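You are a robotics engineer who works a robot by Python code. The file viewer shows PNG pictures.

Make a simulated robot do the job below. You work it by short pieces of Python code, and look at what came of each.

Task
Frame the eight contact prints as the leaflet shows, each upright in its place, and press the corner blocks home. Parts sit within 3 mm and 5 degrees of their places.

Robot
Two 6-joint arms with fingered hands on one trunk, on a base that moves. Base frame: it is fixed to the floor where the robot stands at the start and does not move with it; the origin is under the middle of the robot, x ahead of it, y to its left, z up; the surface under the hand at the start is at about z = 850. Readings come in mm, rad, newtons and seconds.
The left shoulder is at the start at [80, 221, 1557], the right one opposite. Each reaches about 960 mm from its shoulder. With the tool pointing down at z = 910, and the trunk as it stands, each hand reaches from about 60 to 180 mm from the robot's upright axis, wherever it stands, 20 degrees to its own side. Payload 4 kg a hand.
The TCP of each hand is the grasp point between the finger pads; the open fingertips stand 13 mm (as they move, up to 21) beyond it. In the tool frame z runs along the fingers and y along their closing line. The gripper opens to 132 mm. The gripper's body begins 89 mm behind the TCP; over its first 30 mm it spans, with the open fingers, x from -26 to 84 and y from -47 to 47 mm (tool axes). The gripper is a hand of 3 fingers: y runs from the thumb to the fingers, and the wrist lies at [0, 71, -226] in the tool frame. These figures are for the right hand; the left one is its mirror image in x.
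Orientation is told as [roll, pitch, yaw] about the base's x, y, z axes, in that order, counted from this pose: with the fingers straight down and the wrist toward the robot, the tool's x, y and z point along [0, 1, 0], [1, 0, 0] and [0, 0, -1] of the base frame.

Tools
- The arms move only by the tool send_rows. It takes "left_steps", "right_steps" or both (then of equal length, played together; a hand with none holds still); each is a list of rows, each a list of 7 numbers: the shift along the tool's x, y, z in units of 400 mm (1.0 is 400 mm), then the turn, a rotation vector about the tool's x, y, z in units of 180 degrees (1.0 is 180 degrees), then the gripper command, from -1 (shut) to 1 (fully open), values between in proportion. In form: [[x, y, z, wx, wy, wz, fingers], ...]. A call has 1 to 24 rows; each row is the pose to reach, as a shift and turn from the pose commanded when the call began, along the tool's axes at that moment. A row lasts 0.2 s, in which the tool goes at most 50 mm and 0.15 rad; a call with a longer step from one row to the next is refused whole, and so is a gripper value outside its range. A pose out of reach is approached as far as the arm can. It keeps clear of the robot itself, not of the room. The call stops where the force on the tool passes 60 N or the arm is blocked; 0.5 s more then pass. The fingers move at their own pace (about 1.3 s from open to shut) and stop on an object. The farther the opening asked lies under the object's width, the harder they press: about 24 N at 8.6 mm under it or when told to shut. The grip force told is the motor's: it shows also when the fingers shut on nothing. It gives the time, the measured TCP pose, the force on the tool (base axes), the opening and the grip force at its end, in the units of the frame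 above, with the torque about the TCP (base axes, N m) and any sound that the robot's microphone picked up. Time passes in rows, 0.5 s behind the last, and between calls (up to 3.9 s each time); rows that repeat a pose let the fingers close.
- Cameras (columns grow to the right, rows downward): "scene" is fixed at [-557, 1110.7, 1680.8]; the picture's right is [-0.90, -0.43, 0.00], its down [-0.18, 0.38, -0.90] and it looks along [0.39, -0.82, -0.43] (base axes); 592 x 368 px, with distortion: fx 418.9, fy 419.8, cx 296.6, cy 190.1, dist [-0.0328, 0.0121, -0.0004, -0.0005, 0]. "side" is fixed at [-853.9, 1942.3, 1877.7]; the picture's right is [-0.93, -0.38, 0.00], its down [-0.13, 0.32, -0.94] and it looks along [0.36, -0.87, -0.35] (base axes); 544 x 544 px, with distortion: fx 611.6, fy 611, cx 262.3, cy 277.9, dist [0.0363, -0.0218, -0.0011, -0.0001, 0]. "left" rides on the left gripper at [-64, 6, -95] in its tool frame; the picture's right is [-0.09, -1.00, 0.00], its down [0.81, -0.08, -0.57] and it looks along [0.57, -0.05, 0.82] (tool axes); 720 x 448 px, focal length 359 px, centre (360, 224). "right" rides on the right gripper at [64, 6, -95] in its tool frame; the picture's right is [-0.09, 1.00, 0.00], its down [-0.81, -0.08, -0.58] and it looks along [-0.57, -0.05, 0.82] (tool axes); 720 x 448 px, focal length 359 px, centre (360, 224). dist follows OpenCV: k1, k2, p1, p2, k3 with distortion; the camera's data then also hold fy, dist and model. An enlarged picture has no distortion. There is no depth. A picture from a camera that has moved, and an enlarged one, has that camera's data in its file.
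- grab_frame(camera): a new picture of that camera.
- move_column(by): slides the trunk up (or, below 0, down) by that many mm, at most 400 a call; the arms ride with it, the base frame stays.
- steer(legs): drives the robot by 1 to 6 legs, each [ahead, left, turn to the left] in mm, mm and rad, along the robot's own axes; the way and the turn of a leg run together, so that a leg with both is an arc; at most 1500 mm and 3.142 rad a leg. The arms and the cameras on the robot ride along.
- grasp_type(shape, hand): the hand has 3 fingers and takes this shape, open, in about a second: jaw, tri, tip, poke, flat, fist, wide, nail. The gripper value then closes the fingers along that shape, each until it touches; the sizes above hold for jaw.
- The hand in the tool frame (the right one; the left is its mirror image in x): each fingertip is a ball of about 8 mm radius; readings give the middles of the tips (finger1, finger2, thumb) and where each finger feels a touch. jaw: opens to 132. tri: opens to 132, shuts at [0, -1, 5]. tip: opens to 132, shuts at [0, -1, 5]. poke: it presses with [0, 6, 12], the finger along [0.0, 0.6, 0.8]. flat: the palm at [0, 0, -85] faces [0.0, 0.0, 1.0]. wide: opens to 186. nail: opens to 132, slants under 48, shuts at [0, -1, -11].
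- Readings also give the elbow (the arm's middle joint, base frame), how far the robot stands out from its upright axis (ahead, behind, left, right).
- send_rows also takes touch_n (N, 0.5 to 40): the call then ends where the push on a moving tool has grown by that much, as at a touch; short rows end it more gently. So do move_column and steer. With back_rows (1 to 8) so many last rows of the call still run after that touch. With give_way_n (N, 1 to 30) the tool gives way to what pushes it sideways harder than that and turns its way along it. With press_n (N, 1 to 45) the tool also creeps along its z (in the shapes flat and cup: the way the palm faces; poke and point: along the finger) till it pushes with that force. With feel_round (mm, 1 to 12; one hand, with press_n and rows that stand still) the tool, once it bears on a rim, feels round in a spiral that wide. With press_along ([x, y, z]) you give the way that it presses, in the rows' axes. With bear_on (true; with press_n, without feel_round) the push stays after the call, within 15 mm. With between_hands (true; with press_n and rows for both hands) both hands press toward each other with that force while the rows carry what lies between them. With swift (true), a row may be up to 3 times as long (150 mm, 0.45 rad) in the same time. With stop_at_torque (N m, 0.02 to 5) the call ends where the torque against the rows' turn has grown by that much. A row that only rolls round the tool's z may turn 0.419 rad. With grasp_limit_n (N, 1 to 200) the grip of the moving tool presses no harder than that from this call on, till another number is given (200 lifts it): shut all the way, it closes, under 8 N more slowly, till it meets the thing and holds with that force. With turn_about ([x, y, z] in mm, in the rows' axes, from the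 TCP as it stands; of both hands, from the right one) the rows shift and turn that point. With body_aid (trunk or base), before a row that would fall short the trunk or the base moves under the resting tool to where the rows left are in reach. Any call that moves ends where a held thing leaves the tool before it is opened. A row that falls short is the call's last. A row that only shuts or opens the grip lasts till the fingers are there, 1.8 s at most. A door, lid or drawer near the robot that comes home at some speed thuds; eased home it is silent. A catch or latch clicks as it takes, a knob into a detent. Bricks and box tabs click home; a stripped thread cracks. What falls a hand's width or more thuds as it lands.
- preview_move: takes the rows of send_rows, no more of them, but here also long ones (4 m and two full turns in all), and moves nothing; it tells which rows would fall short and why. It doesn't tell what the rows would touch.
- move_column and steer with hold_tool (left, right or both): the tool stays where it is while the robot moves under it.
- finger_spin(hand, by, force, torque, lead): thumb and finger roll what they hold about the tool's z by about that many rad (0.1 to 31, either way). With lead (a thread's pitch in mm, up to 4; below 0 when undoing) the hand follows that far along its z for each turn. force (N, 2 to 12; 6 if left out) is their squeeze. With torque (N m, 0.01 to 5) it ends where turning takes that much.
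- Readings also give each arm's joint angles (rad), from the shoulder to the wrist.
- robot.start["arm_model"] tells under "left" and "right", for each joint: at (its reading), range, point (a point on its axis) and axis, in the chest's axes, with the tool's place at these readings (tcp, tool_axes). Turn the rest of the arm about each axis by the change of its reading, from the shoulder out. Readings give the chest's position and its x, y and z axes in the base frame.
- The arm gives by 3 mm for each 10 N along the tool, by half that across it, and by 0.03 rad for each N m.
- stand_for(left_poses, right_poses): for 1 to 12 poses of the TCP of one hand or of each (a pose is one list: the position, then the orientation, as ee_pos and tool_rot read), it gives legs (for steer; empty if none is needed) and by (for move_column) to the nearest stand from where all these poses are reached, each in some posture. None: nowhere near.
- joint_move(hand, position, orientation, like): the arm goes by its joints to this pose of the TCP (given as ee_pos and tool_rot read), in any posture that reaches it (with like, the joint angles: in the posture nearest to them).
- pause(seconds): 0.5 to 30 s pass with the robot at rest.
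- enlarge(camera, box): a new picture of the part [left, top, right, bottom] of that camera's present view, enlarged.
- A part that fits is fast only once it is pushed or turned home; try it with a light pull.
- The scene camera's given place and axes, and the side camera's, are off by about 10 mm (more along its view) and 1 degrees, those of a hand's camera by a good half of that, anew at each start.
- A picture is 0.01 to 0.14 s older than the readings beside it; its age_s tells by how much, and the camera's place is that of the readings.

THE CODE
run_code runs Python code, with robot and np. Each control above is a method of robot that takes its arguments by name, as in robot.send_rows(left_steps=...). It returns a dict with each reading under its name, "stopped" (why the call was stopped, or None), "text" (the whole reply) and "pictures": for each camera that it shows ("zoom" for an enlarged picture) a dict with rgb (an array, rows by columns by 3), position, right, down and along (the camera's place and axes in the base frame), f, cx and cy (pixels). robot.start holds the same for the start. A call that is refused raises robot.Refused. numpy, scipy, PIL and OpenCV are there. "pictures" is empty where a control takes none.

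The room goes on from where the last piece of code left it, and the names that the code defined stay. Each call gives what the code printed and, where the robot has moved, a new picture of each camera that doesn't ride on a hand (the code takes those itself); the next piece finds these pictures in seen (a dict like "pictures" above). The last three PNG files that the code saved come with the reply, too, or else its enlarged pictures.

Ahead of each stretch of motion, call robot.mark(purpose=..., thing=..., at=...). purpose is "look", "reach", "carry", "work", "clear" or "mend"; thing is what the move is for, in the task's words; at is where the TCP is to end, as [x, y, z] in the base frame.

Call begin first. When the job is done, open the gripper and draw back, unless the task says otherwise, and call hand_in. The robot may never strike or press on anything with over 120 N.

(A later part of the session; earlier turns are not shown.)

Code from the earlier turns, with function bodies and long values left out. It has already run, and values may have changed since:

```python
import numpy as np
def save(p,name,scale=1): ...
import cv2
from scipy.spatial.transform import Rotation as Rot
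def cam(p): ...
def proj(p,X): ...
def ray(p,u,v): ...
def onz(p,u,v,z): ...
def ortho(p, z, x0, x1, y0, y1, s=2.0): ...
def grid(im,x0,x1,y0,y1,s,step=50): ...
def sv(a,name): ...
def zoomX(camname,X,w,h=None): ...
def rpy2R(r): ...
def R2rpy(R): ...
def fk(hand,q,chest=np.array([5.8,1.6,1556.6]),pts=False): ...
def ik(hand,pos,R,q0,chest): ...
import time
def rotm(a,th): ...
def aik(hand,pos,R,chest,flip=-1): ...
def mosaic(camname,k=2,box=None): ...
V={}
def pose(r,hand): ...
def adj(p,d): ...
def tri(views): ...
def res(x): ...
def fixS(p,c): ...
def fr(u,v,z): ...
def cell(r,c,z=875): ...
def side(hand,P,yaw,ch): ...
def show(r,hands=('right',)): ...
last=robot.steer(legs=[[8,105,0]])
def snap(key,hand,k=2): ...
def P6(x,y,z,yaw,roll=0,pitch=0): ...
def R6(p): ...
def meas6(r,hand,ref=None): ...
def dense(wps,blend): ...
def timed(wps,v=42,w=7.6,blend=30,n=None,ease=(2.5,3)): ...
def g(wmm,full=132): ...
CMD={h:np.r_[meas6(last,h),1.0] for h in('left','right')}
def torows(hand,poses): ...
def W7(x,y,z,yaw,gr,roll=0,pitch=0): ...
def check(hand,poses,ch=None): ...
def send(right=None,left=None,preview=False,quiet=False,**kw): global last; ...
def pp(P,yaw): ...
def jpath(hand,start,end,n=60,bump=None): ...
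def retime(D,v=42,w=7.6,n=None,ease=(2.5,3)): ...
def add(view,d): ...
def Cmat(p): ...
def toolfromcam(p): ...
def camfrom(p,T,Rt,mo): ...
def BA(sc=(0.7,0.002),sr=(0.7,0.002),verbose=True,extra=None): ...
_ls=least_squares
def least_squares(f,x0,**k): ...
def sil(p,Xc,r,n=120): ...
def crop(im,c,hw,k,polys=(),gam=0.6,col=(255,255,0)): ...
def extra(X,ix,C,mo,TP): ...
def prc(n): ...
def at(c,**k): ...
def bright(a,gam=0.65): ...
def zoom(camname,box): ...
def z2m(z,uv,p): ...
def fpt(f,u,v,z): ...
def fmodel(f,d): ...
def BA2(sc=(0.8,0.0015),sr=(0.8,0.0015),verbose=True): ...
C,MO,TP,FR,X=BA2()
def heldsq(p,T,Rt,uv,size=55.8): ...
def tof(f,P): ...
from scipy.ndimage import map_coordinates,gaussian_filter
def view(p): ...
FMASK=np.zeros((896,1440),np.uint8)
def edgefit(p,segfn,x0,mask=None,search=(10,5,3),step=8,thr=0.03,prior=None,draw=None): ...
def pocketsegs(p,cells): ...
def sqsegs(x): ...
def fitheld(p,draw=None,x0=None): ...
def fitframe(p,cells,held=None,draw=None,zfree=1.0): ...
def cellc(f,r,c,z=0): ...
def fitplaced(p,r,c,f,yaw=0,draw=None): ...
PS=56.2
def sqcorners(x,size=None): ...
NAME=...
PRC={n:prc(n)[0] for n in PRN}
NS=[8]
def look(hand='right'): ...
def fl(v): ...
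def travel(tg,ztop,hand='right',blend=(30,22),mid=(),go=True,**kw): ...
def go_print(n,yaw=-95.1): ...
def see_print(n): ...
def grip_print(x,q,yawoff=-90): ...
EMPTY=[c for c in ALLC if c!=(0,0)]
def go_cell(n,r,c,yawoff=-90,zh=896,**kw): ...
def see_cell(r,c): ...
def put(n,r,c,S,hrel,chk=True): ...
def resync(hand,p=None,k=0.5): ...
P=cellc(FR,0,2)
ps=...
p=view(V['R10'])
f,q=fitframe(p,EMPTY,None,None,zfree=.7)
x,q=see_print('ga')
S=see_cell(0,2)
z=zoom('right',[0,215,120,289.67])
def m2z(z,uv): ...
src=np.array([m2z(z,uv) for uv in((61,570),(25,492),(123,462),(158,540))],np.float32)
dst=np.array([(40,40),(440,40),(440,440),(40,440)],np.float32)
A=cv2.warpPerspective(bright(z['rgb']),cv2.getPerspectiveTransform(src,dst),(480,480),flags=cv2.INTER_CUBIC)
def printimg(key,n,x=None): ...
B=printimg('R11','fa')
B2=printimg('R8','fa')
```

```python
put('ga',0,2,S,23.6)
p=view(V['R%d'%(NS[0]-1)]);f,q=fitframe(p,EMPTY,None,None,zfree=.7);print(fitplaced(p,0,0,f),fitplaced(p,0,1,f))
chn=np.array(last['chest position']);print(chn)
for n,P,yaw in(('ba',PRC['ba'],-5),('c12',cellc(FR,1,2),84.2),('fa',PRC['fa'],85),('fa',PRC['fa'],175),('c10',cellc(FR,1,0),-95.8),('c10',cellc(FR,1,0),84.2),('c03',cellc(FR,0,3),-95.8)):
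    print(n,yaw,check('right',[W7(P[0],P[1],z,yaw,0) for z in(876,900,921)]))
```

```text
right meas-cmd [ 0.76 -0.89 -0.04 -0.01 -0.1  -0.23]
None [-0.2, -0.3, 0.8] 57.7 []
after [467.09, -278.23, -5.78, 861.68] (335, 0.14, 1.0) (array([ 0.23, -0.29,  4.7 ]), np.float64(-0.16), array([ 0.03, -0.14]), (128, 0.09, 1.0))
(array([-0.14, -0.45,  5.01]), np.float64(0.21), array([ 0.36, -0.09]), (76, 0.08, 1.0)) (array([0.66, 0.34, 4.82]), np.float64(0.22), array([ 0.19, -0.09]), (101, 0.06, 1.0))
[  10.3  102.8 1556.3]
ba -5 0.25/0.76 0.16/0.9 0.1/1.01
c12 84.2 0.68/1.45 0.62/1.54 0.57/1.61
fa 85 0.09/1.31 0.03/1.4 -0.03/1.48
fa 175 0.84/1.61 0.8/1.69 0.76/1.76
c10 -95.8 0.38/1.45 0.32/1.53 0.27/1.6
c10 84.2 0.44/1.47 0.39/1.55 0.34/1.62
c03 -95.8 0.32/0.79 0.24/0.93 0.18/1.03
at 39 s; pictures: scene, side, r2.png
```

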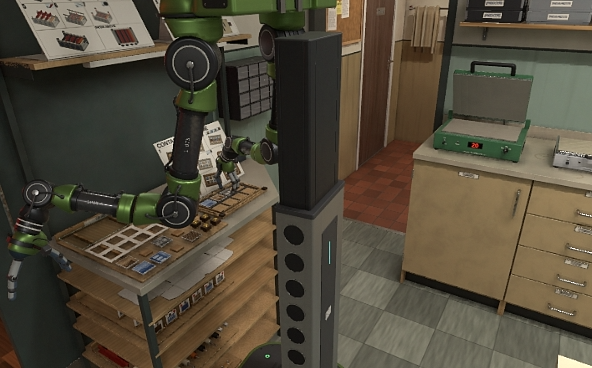

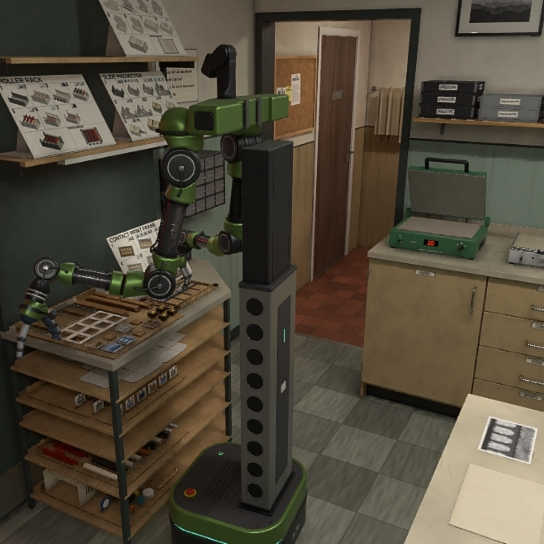

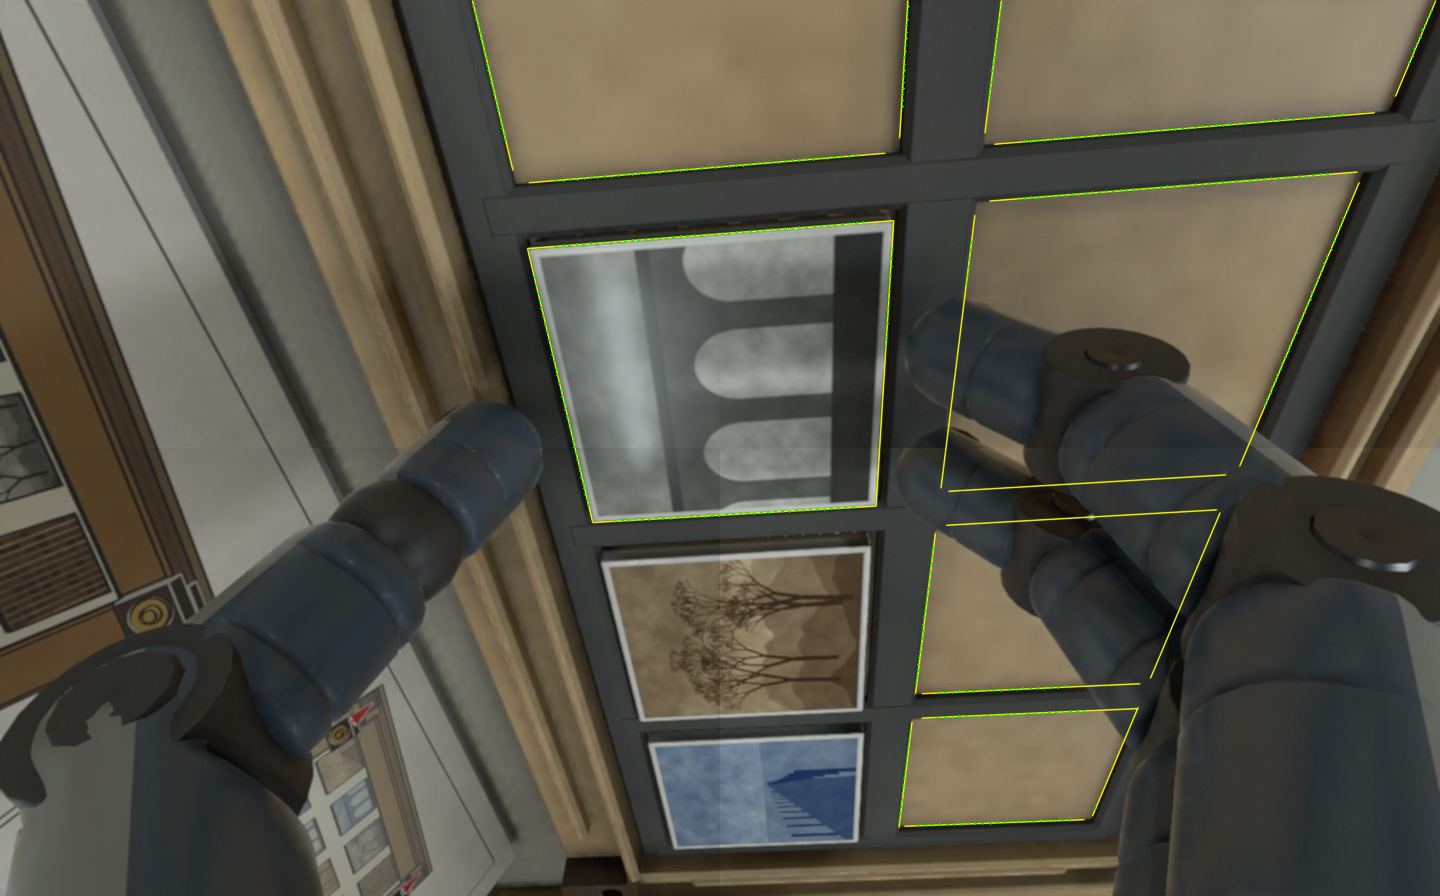

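```python
FR.update(x=467.5,y=-278.2,th=-5.78,z=861.9)
c=PRC['bm'];pr=travel(W7(c[0],c[1],900,-95.1,g(58.8)),920,go=False);send(right=pr,preview=True)
go_print('bm');x,q=see_print('bm');x[2]-=0.3;grip_print(x,q)
go_cell('bm',0,3,-90,zh=898);S=see_cell(0,3)
```

```text
20 0.42/1.44 0.4/1.5 0.4/1.58 0.43/1.63 0.45/1.67 0.46/1.7 0.47/1.73 0.47/1.74 0.46/1.74 0.46/1.73 0.46/1.71 0.46/1.68 0.47/1.64 0.49/1.59 0.52/1.53 0.56/1.45 0.61/1.35 0.66/1.26 0.71/1.17 0.72/1.14
every row is in reach
right fingertips at the last pose, as now bent (base frame): [[420.0, 269.0, 894.0], [396.0, 271.0, 894.0], [415.0, 345.0, 895.0]]
right meas-cmd [-1.46  0.11 -3.    0.29 -0.17  0.45]
bm seen [415.56 305.53 870.57  -5.03   0.11  -0.36] (146, 0.08, 1.0) hand [412.93 306.73 897.54   0.28  -0.15 -94.68  -0.11]
right meas-cmd [-1.63  0.87  1.53 -0.11  0.17 -0.14]
w 52.2 6.1 [[11.4, 27.9, 4.9], [-12.0, 28.4, 4.9], [0.3, -28.2, 4.0]] [0.3, 0.2, 0.1] None
right meas-cmd [-1.04 -1.02  1.6  -0.34 -0.11  0.21]
held [ 1.2  -0.07  4.8 ] 0.32 [ 0.79 -0.51] (124, 0.21, 0.98) frame [468.33, -277.94, -5.79, 862.34] (185, 0.18, 1.0) pocket-print [  1.37   1.58 -31.99] -0.52 hand [ 490.71 -381.64  899.13   -0.34   -0.14  -95.59   -0.33]
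at 51 s; pictures: scene, side, r1.png
```

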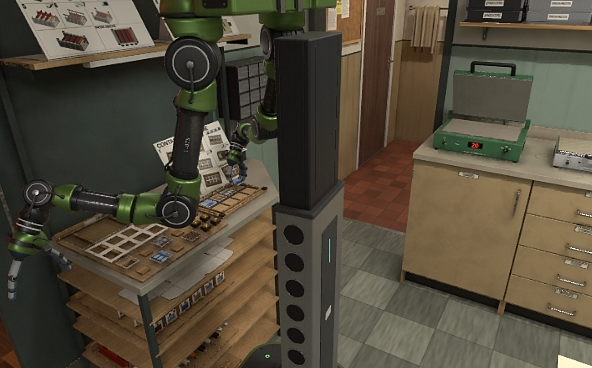

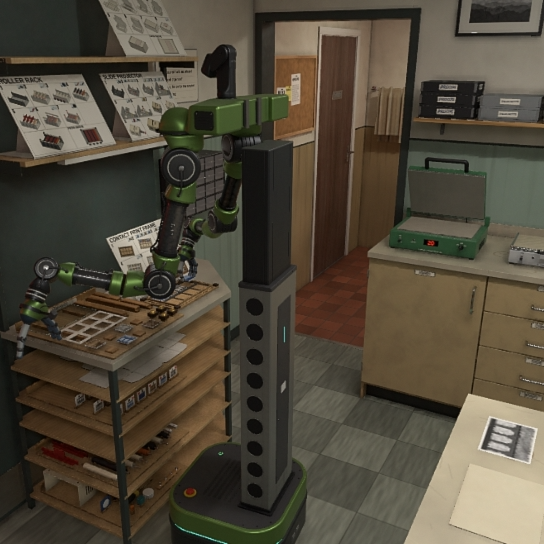

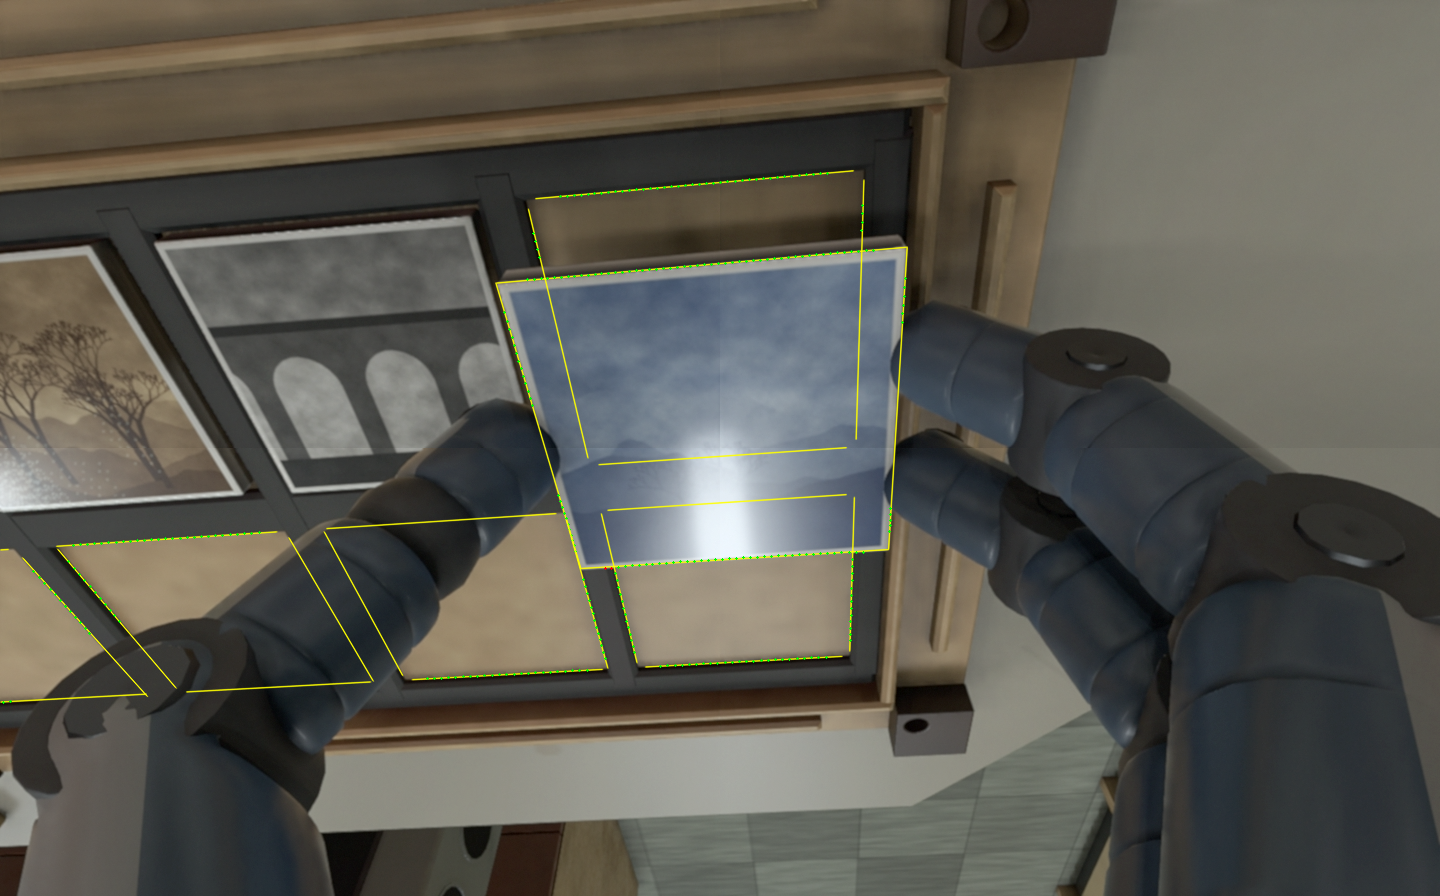

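```python
put('bm',0,3,S,24.2)
go_print('gt');x,q=see_print('gt');x[2]-=0.3;grip_print(x,q)
go_cell('gt',1,1,-90,zh=896);S=see_cell(1,1)
```

```text
right meas-cmd [-0.38  2.96  0.16  0.11  0.03  0.03]
None [0.3, -1.0, -0.4] 58.1 []
after [467.68, -277.67, -5.72, 862.31] (186, 0.09, 1.0) (array([0.37, 0.08, 4.59]), np.float64(-0.14), array([-0.04, -0.05]), (130, 0.06, 1.0))
right meas-cmd [ 1.7  -3.44  3.2  -0.06 -0.23 -0.41]
gt seen [474.12 150.77 871.13  -5.3    0.09  -0.29] (138, 0.09, 1.0) hand [475.3  148.75 902.03  -0.06  -0.16 -95.62  -0.11]
right meas-cmd [ 0.02  0.83 -1.63  0.17  0.4   0.13]
w 52.5 6.2 [[12.7, 27.6, 5.3], [-11.4, 28.6, 5.1], [0.0, -27.8, 3.7]] [-0.5, -0.7, 0.0] None
right meas-cmd [ 5.59  2.88 -3.5   0.06  0.4   0.15]
held [-0.01  0.13  2.5 ] -0.12 [-0.16  0.47] (125, 0.2, 1.0) frame [467.36, -278.42, -5.77, 862.36] (230, 0.15, 1.0) pocket-print [ -4.53  -2.85 -28.16] 0.02 hand [ 440.31 -239.05  893.03   -0.02    0.4   -95.67   -0.33]
at 63 s; pictures: scene, side, r2.png, r1.png
```

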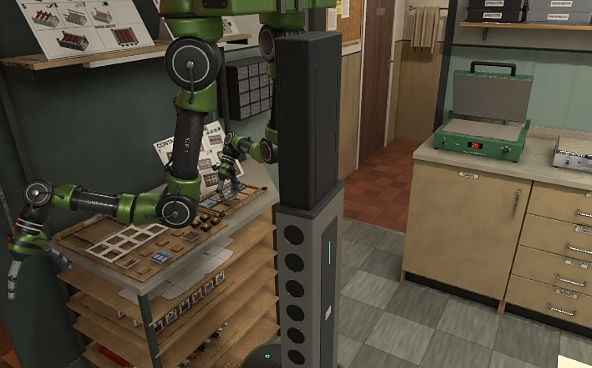

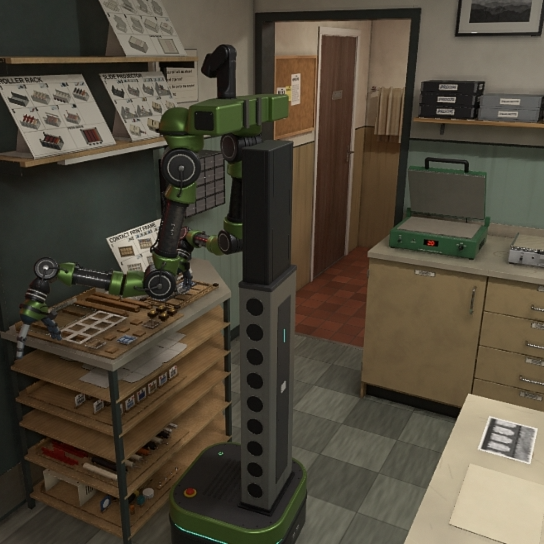

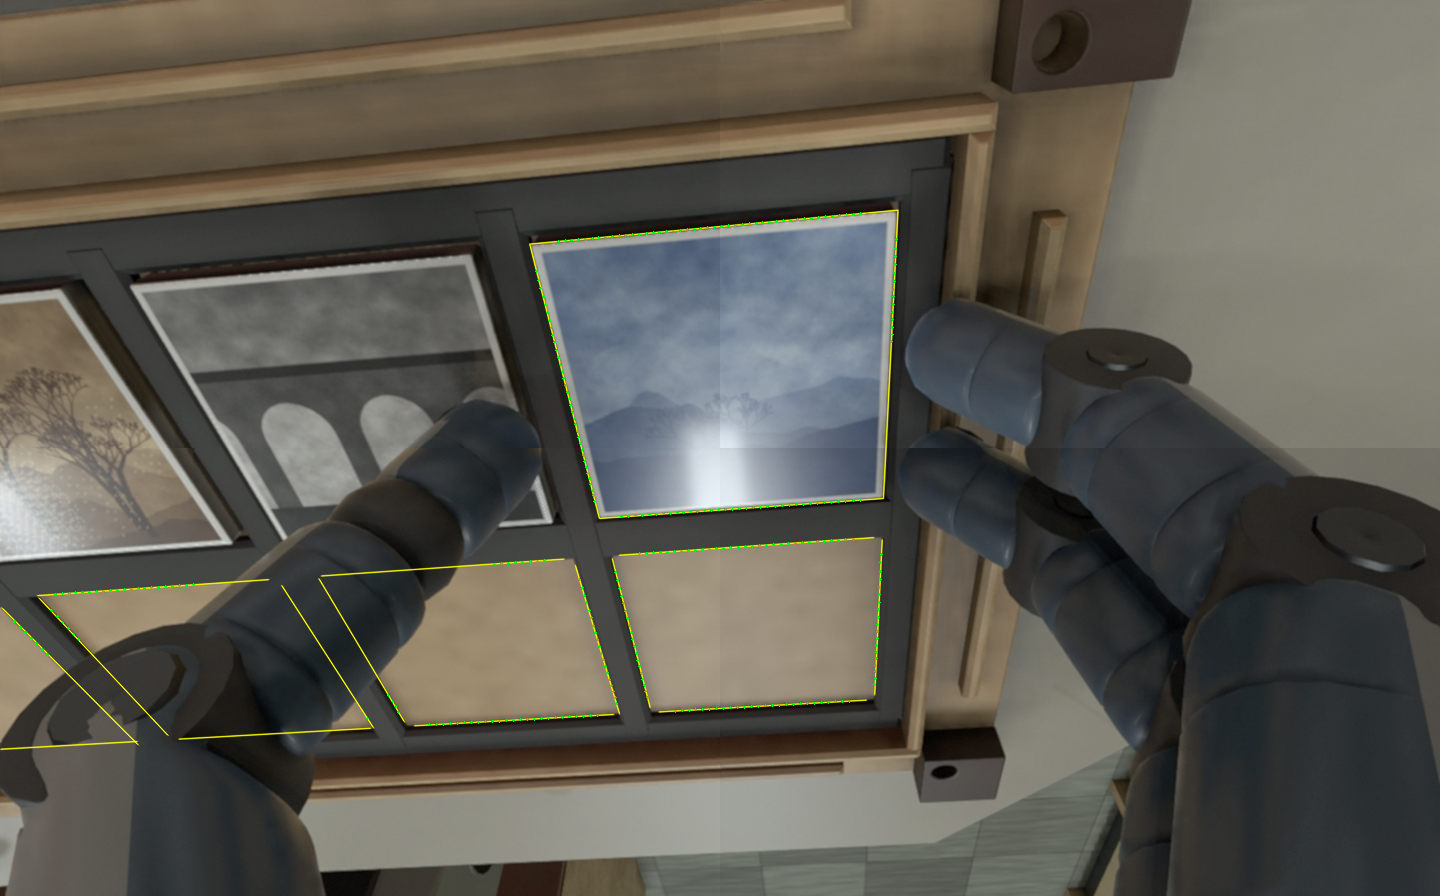

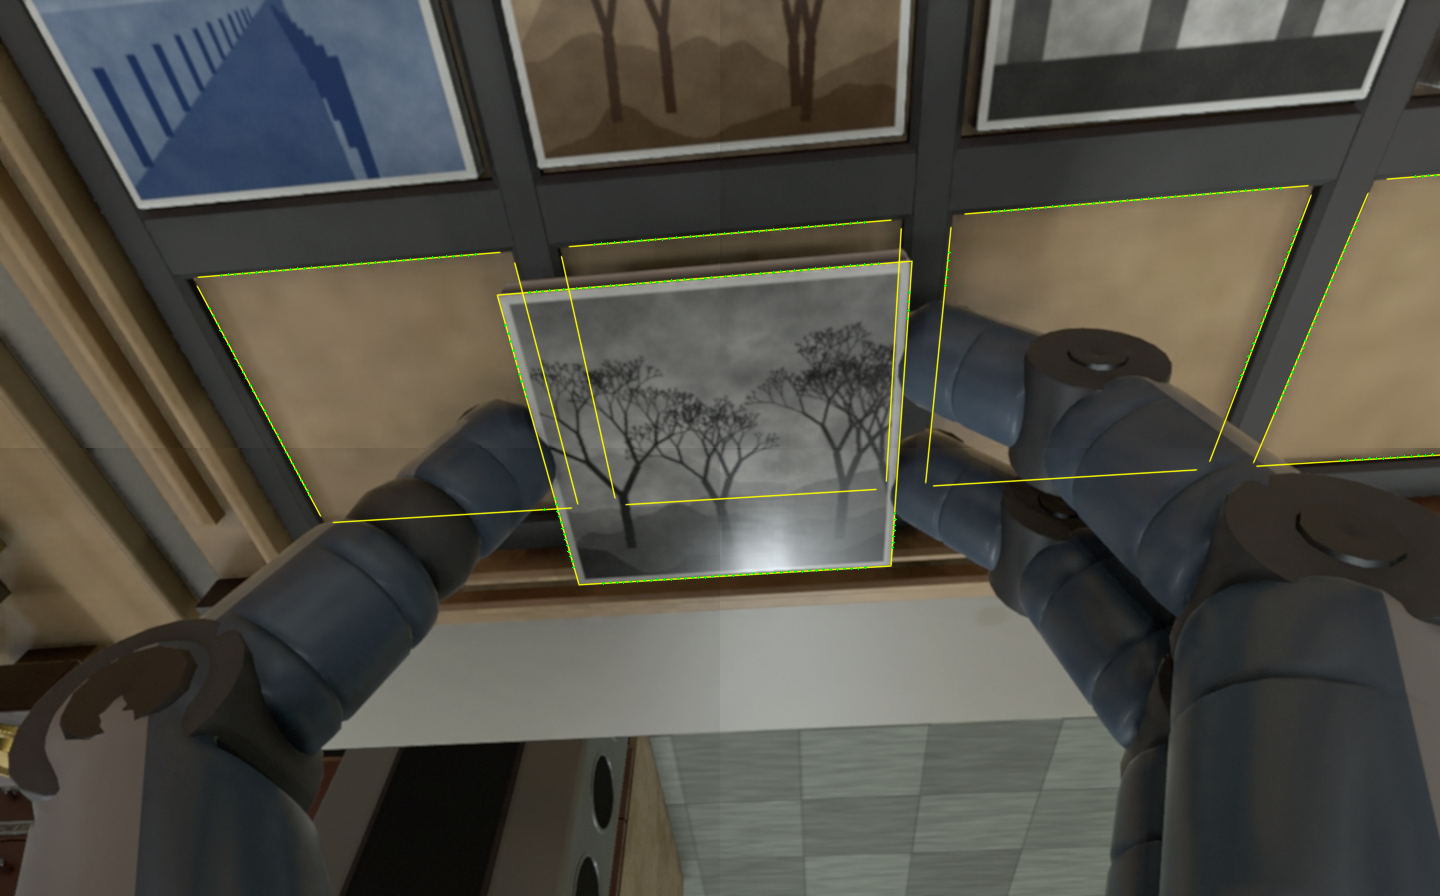

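```python
import re,ast
def prevtips(hand,row):
    t=robot.preview_move(**{hand+'_steps':[row]})['text']
    m=re.search(hand+r' fingertips at the last pose.*?: (\[\[.*?\]\])',t);return np.array(ast.literal_eval(m.group(1)))
t=time.time()
g0=float(CMD['right'][6])
a=prevtips('right',[0,0,0,0,0,0,g0]);print(a,time.time()-t)
for ax in range(3):
    row=[0,0,0,0,0,0,g0];row[ax]=-2.5 if ax==2 else 2.5
    b=prevtips('right',row);print(ax,(b-a).mean(0)/1000,time.time()-t)
print(R6(CMD['right']).T,CMD['right'],last['right_ee_pos'],last['right_tool_rot'])
print(a.mean(0)-R6(CMD['right'])@np.mean(last['right_fingertips'],0))
```

```text
[[ 448. -275.  887.]
 [ 424. -272.  887.]
 [ 442. -205.  889.]] 0.10226845741271973
0 [ 0.99533333 -0.096       0.00366667] 0.6129322052001953
1 [-0.09633333 -0.99533333 -0.00533333] 1.1341300010681152
2 [-0.004      -0.00533333  1.        ] 1.727219581604004
[[ 0.99510691 -0.09880345 -0.00034877]
 [-0.09880349 -0.99508302 -0.00690261]
 [ 0.00033495  0.0069033  -0.99997612]] [ 440.30965911 -239.04957272  893.02590478   -0.01998358    0.3954936   -95.67041002   -0.33333333] [441.5, -238.9, 892.5] [0.001, 0.007, -1.669]
[ 438.97278193 -240.21167441  892.53928277]
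at 63 s; pictures: scene, side
```

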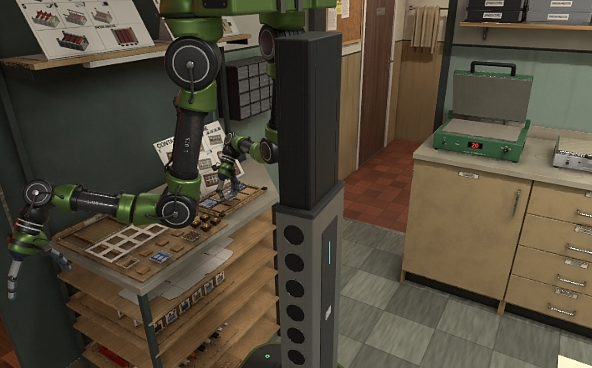

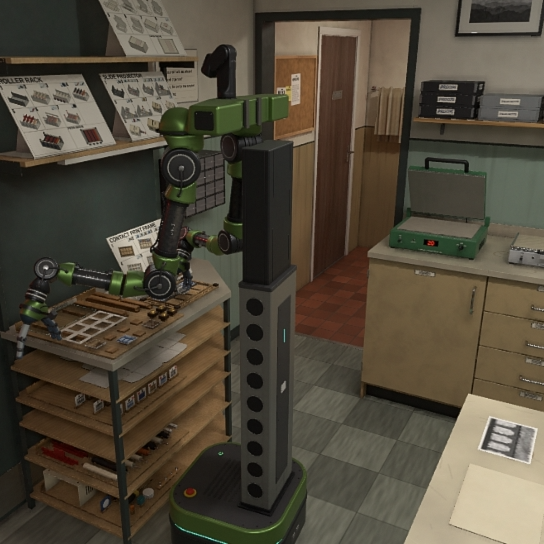

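```python
def truecmd(hand):
    gq=float(CMD[hand][6]);tips=np.array(last[hand+'_fingertips'])
    rows=[[2.5,0,0,0,0,0],[-2.5013,0,0,0,0,0.5],[0,2.5007,0.0009,0,0,-0.5],[0,-2.5,0.0016,0,0,0.99],[0.001,0.0005,-2.5,0,0,0],[0.0006,0.0012,0.0004,0,0,-0.99],[0,0,0,0,0,0]]
    O=np.array([prevtips(hand,r+[gq]) for r in rows])
    def f(x):
        R=R6(x);tp=tips+x[6:].reshape(3,3)
        return np.r_[np.array([x[:3]+(np.array(r[:3])*400+tp@Rot.from_rotvec(np.array(r[3:])*np.pi).as_matrix().T)@R.T for r in rows]).ravel()-O.ravel(),x[6:]*.7]
    s=_ls(f,np.r_[CMD[hand][:6],np.zeros(9)])
    print('truecmd',np.round(s.x[:6],2),'was',np.round(CMD[hand][:6],2),'rms',round(float(np.sqrt(np.mean(s.fun**2))),2))
    CMD[hand]=np.r_[s.x[:6],gq]
truecmd('right')
def viewc(p,c):
    T,Rt=c[:3].copy(),R6(c);q=camfrom(p,T,Rt,MO[p['cam']]);q['Tt']=T;q['Rtt']=Rt
    q['gray']=gaussian_filter(np.log(q['rgb'].astype(float).mean(2)+8),0.8);return q
def look(hand='right'):
    key=hand[0].upper()+str(NS[0]);NS[0]+=1
    p=mosaic(hand,2);T,Rt=pose(last,hand);p['T']=T;p['Rt']=Rt;p['tips']=np.array(last[hand+'_fingertips']);V[key]=p;p['key']=key;p['cmd']=CMD[hand].copy()
    T2,R2=toolfromcam(p);Rc=R6(CMD[hand])
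    print(key,'read-cmd',np.round(T-CMD[hand][:3],1),np.round(1e3*Rot.from_matrix(Rt@Rc.T).as_rotvec(),1),'cam-cmd',np.round(T2-CMD[hand][:3],1),np.round(1e3*Rot.from_matrix(R2@Rc.T).as_rotvec(),1))
    return viewc(p,CMD[hand])
S=see_cell(1,1)
```

```text
truecmd [ 438.94 -239.71  892.74    0.2     0.33  -95.51] was [ 440.31 -239.05  893.03   -0.02    0.4   -95.67] rms 0.28
R19 read-cmd [ 2.6  0.8 -0.2] [ 1.5  2.3 -2. ] cam-cmd [0.2 0.5 0.8] [ 1.6  5.  -3.5]
held [-0.01  0.13  2.5 ] -0.12 [0.06 0.4 ] (125, 0.2, 1.0) frame [466.15, -279.16, -5.63, 862.07] (231, 0.18, 1.0) pocket-print [ -4.46  -3.   -28.17] -0.0 hand [ 438.94 -239.71  892.74    0.2     0.33  -95.51   -0.33]
at 63 s; pictures: scene, side, r1.png
```

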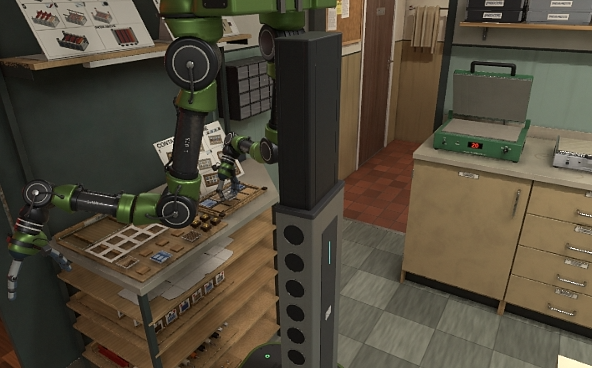

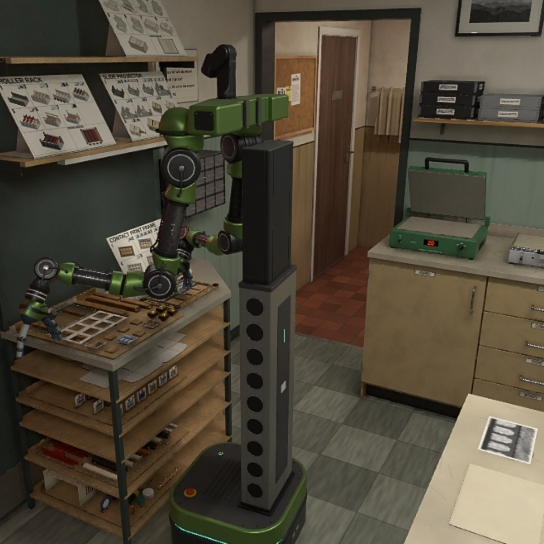

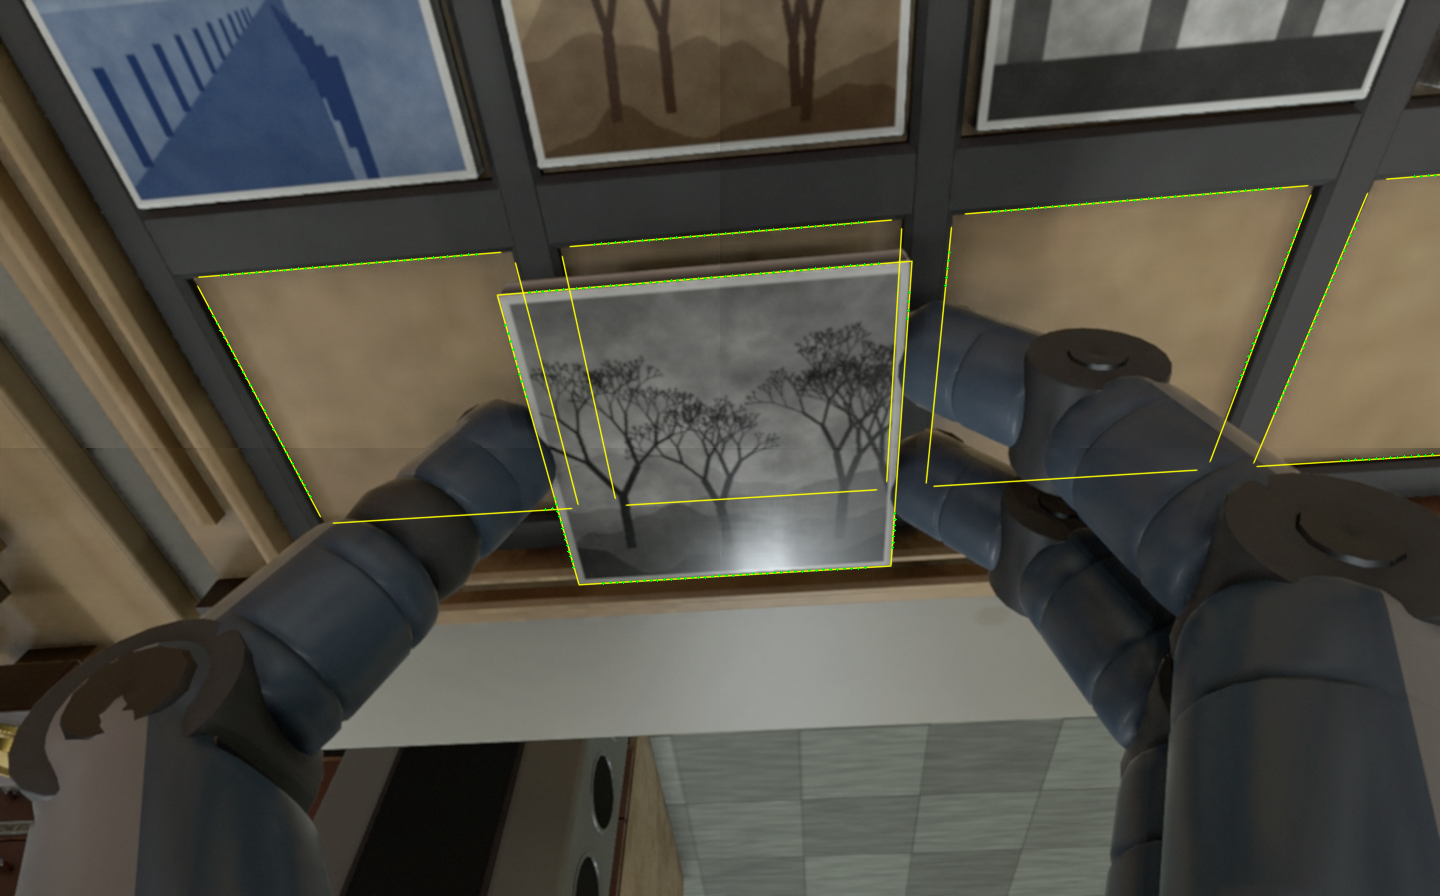

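```python
EST={}
def look(hand='right'):
    key=hand[0].upper()+str(NS[0]);NS[0]+=1
    p=mosaic(hand,2);T,Rt=pose(last,hand);p['T']=T;p['Rt']=Rt;p['tips']=np.array(last[hand+'_fingertips']);V[key]=p;p['key']=key;p['cmd']=CMD[hand].copy()
    T2,R2=toolfromcam(p);c=CMD[hand];Rc=R6(c)
    r1=Rot.from_matrix(Rt@Rc.T).as_rotvec();r2=Rot.from_matrix(R2@Rc.T).as_rotvec()
    print(key,'read-cmd',np.round(T-c[:3],1),np.round(1e3*r1,1),'cam-cmd',np.round(T2-c[:3],1),np.round(1e3*r2,1))
    a=np.degrees(R2rpy(Rot.from_rotvec(.45*(r1+r2)).as_matrix()@Rc));a[2]+=360*np.round((c[5]-a[2])/360)
    EST[hand]=np.r_[.45*(T+T2)+.1*c[:3],a,c[6]];p['est']=EST[hand].copy()
    return viewc(p,EST[hand])
def tocmd(tg,hand='right',k=1.0):
    d=tg.copy();d[:6]+=k*(CMD[hand]-EST[hand])[:6];return d
def descend(tg,hand='right',prof=((0.3,.7),(0.75,1),(1,1))):
    c0=CMD[hand];pr=[]
    for s,sx in prof:
        d=c0+(tg-c0)*sx;d[2]=c0[2]+(tg[2]-c0[2])*s;pr.append(d)
    return pr
def grip_print(x,q,yawoff=-90):
    assert q and q[0]>50 and q[2]>.85 and abs(x[2]-871)<2.5
    tg=W7(x[0],x[1],x[2]+4.6,x[3]+yawoff,CMD['right'][6]);tg[:3]+=R6(tg)@[0,0.4,0];tg=tocmd(tg,k=.6)
    r=send(right=descend(tg,prof=((0.2,.6),(0.55,1),(0.85,1),(1,1),(1,1)))+[at(tg,g=g(44))],grasp_limit_n=6,quiet=True)
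    print('w',r['right_gripper_width'],r['right_grip_force'],r.get('right_touch'),r['right_contact_force'],r['stopped'])
def put(n,r,c,S,hrel):
    assert S['q'][2]>.85 and S['q2'][2]>.85 and np.linalg.norm(S['d'][:2])<7 and abs(S['dth'])<2.5
    c0=CMD['right'].copy();tg=at(c0,x=c0[0]+S['d'][0],y=c0[1]+S['d'][1],yaw=c0[5]+S['dth'],z=c0[2]+S['f']['z']+hrel-EST['right'][2],roll=0,pitch=0)
    send(right=descend(tg),quiet=True);S=see_cell(r,c);print('height',round(EST['right'][2]-S['f']['z'],1),last['right_contact_force'])
    c0=CMD['right'].copy();pr=[]
    if np.abs(S['d'][:2]).max()>0.9 or abs(S['dth'])>.9:
        assert np.linalg.norm(S['d'][:2])<4
        c0=at(c0,x=c0[0]+S['d'][0],y=c0[1]+S['d'][1],yaw=c0[5]+S['dth']);pr=[c0,c0]
    r_=send(right=pr+[at(c0,g=g(59))],quiet=True);print(r_['stopped'],r_['right_contact_force'],r_['right_gripper_width'])
    robot.mark(purpose='clear',thing=NAME[n],at=[float(c0[0]),float(c0[1]),920.])
    if (r,c) in EMPTY:EMPTY.remove((r,c))
    p=look();im=bright(p['rgb'],.8)
    f,q=fitframe(p,EMPTY,None,im,zfree=.7) if EMPTY else (S['f'],None)
    print('after',[round(float(f[k]),2) for k in('x','y','th','z')],q,fitplaced(p,r,c,f,0,im));sv(im,'r2.png')
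S=see_cell(1,1);put('gt',1,1,S,17.6)
```

```text
R20 read-cmd [ 2.6  0.8 -0.2] [ 1.5  2.3 -2. ] cam-cmd [0.2 0.5 0.8] [ 1.6  5.  -3.5]
held [-0.01  0.13  2.5 ] -0.12 [-0.14  0.46] (125, 0.21, 1.0) frame [467.24, -278.5, -5.76, 862.33] (230, 0.16, 1.0) pocket-print [ -4.52  -2.87 -28.16] 0.02 hand [ 438.94 -239.71  892.74    0.2     0.33  -95.51   -0.33]
right meas-cmd [ 0.58  1.18 -0.17  0.06  0.4  -0.13]
R21 read-cmd [ 0.6  1.2 -0.2] [ 6.9 -1.7 -2.2] cam-cmd [ 0.9 -0.6 -1.5] [ 6.7 -0.6 -0.9]
held [0.04 0.07 2.37] -0.02 [-0.12  0.3 ] (125, 0.11, 1.0) frame [467.7, -278.24, -5.69, 861.12] (255, 0.13, 1.0) pocket-print [  0.92   0.52 -15.42] -0.09 hand [ 434.42 -242.58  879.67    0.      0.    -95.5    -0.33]
height 17.8 [0.7, 0.1, -0.2]
right meas-cmd [-0.54  0.36 -0.27  0.06  0.4  -0.03]
None [0.6, -0.5, 0.4] 57.6
R22 read-cmd [-0.5  0.4 -0.3] [ 6.9 -1.7 -0.6] cam-cmd [-0.1 -1.4 -1.7] [ 6.7 -0.5  0.6]
after [467.78, -278.14, -5.7, 861.19] (208, 0.16, 1.0) (array([-0.63, -0.78,  4.72]), np.float64(-0.28), array([ 0.07, -0.45]), (124, 0.11, 1.0))
at 66 s; pictures: scene, side, r1.png, r2.png
```

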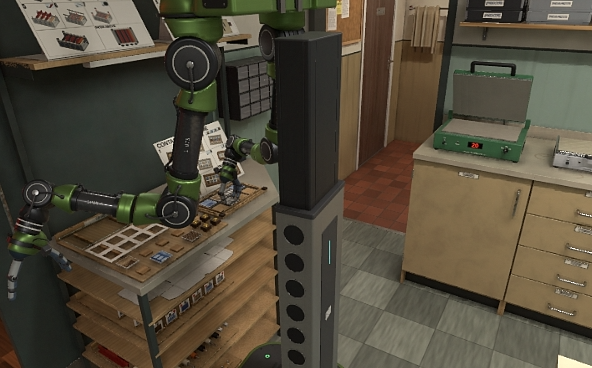

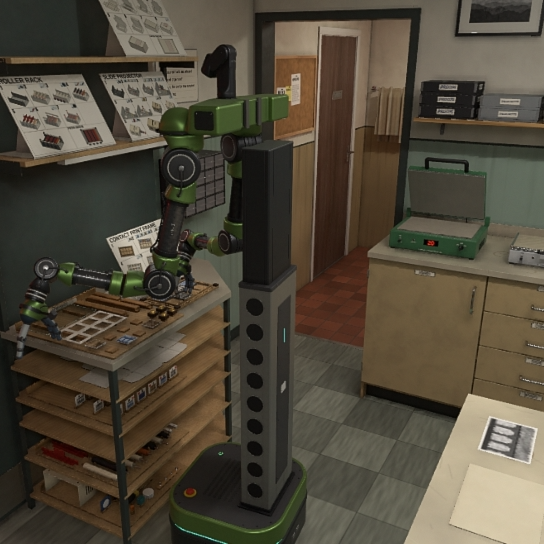

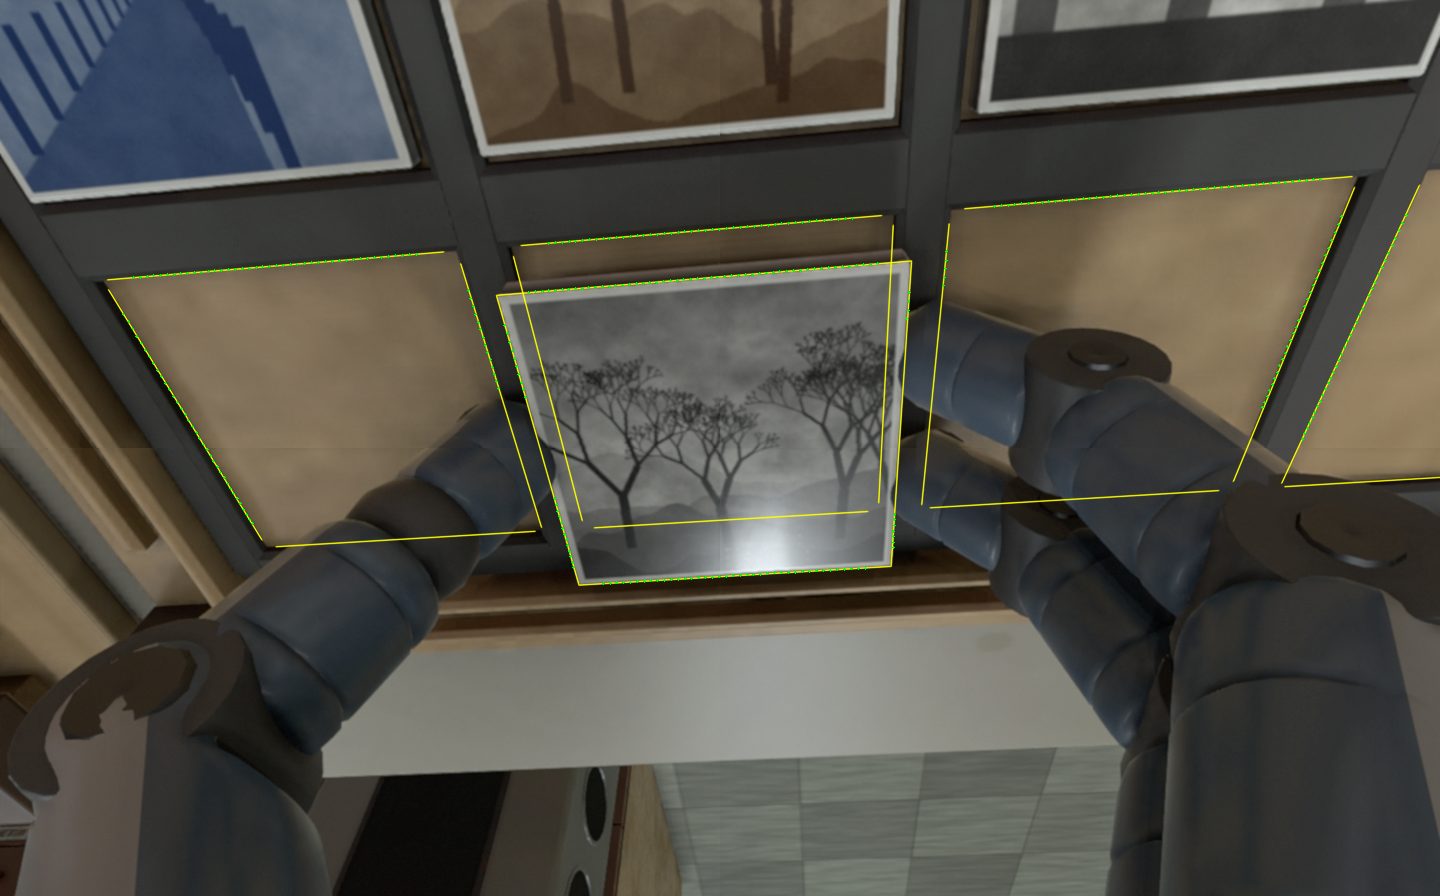

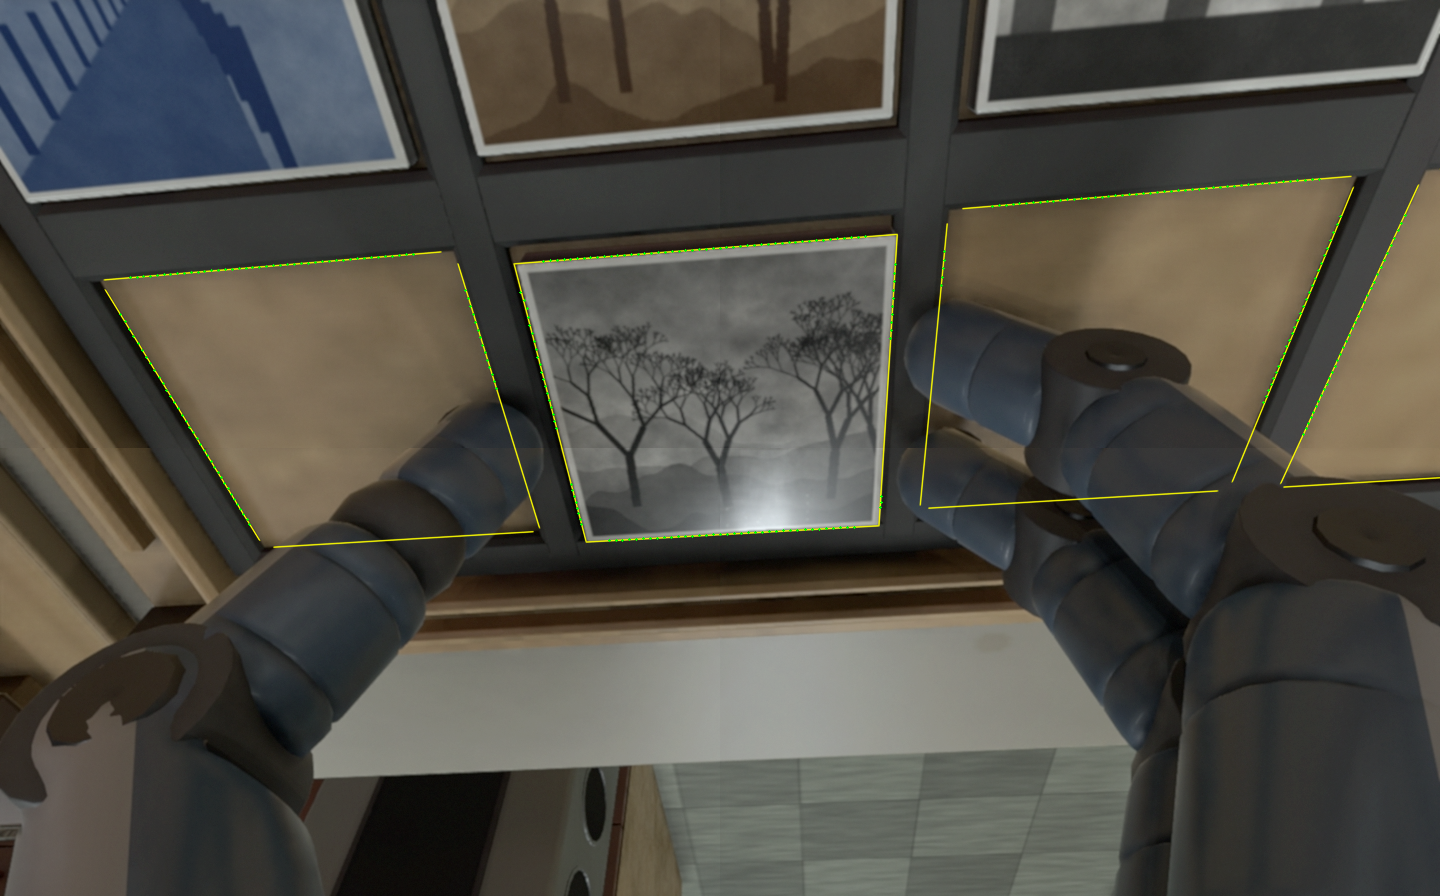

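```python
PLACED={(0,0):(-0.2,0.2,.25),(0,1):(0.7,0.35,.15),(0,2):(0.2,-0.3,-.15),(0,3):(0.4,0.1,-.15),(1,1):(-0.6,-0.8,-.3)}
def fitframe(p,cells,held=None,draw=None,zfree=1.0):
    m=FMASK.copy()
    if held is not None:
        P=sqcorners(held,PS+1.5);P=np.vstack([P,P-[0,0,4.5]]);cv2.fillConvexPoly(m,cv2.convexHull(np.round(proj(p,P)).astype(np.int32)),1)
    fn0=pocketsegs(p,cells)
    def fn(x):
        S=fn0(x);f=dict(FR);f['x'],f['y'],f['th'],f['z']=x
        for (r,c),(du,dv,dt) in PLACED.items(): S+=sqsegs([*fpt(f,(0.5-r)*f['pu']+du,(1.5-c)*f['pv']+dv,4.7),f['th']+dt])
        return S
    x,q=edgefit(p,fn,[FR['x'],FR['y'],FR['th'],FR['z']],m,search=(14,6,3),prior=[5,5,2,zfree],draw=draw,thr=.1,step=12)
    f=dict(FR);f['x'],f['y'],f['th'],f['z']=x;return f,q
c=PRC['ss'];pr=travel(W7(c[0],c[1],900,-95.1,g(58.8)),920,go=False);send(right=pr,preview=True)
go_print('ss');x,q=see_print('ss');x[2]-=0.3;grip_print(x,q)
go_cell('ss',1,3,-90,zh=897);S=see_cell(1,3)
```

```text
18 0.26/1.41 0.22/1.47 0.21/1.55 0.26/1.59 0.33/1.62 0.4/1.63 0.47/1.63 0.54/1.61 0.61/1.59 0.67/1.55 0.74/1.5 0.8/1.43 0.85/1.35 0.91/1.25 0.87/1.13 0.86/1.0 0.85/0.88 0.81/0.84
every row is in reach
right fingertips at the last pose, as now bent (base frame): [[498.0, 268.0, 895.0], [474.0, 270.0, 895.0], [493.0, 343.0, 896.0]]
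right meas-cmd [ 2.24  0.64  1.   -0.11  0.06 -0.07]
R23 read-cmd [2.2 0.6 1. ] [ 1.2  1.9 -1.2] cam-cmd [0.1 1.2 0.9] [ 1.   3.  -1.8]
ss seen [488.94 305.03 871.35  -5.01   0.01  -0.24] (141, 0.1, 1.0) hand [489.26 305.56 900.     0.     0.   -95.1   -0.11]
right meas-cmd [-0.48 -0.13  0.17 -0.19  0.08 -0.21]
w 52.3 6.1 [[11.3, 27.6, 4.7], [-12.0, 28.5, 4.9], [0.6, -28.3, 4.1]] [0.2, 0.5, -0.3] None
right meas-cmd [ 0.7  -0.79 -0.4  -0.23  0.    0.27]
R24 read-cmd [ 0.7 -0.8 -0.4] [0.4 4.  4.7] cam-cmd [ 0.4 -1.2 -1.1] [-0.   5.3  0.2]
held [0.43 0.02 4.14] -0.09 [1.87 0.57] (122, 0.15, 1.0) frame [467.33, -277.55, -5.58, 862.15] (254, 0.4, 0.89) pocket-print [ -0.76   1.45 -30.04] 0.16 hand [ 422.6  -373.31  897.      0.      0.    -95.78   -0.33]
at 77 s; pictures: scene, side, r1.png
```

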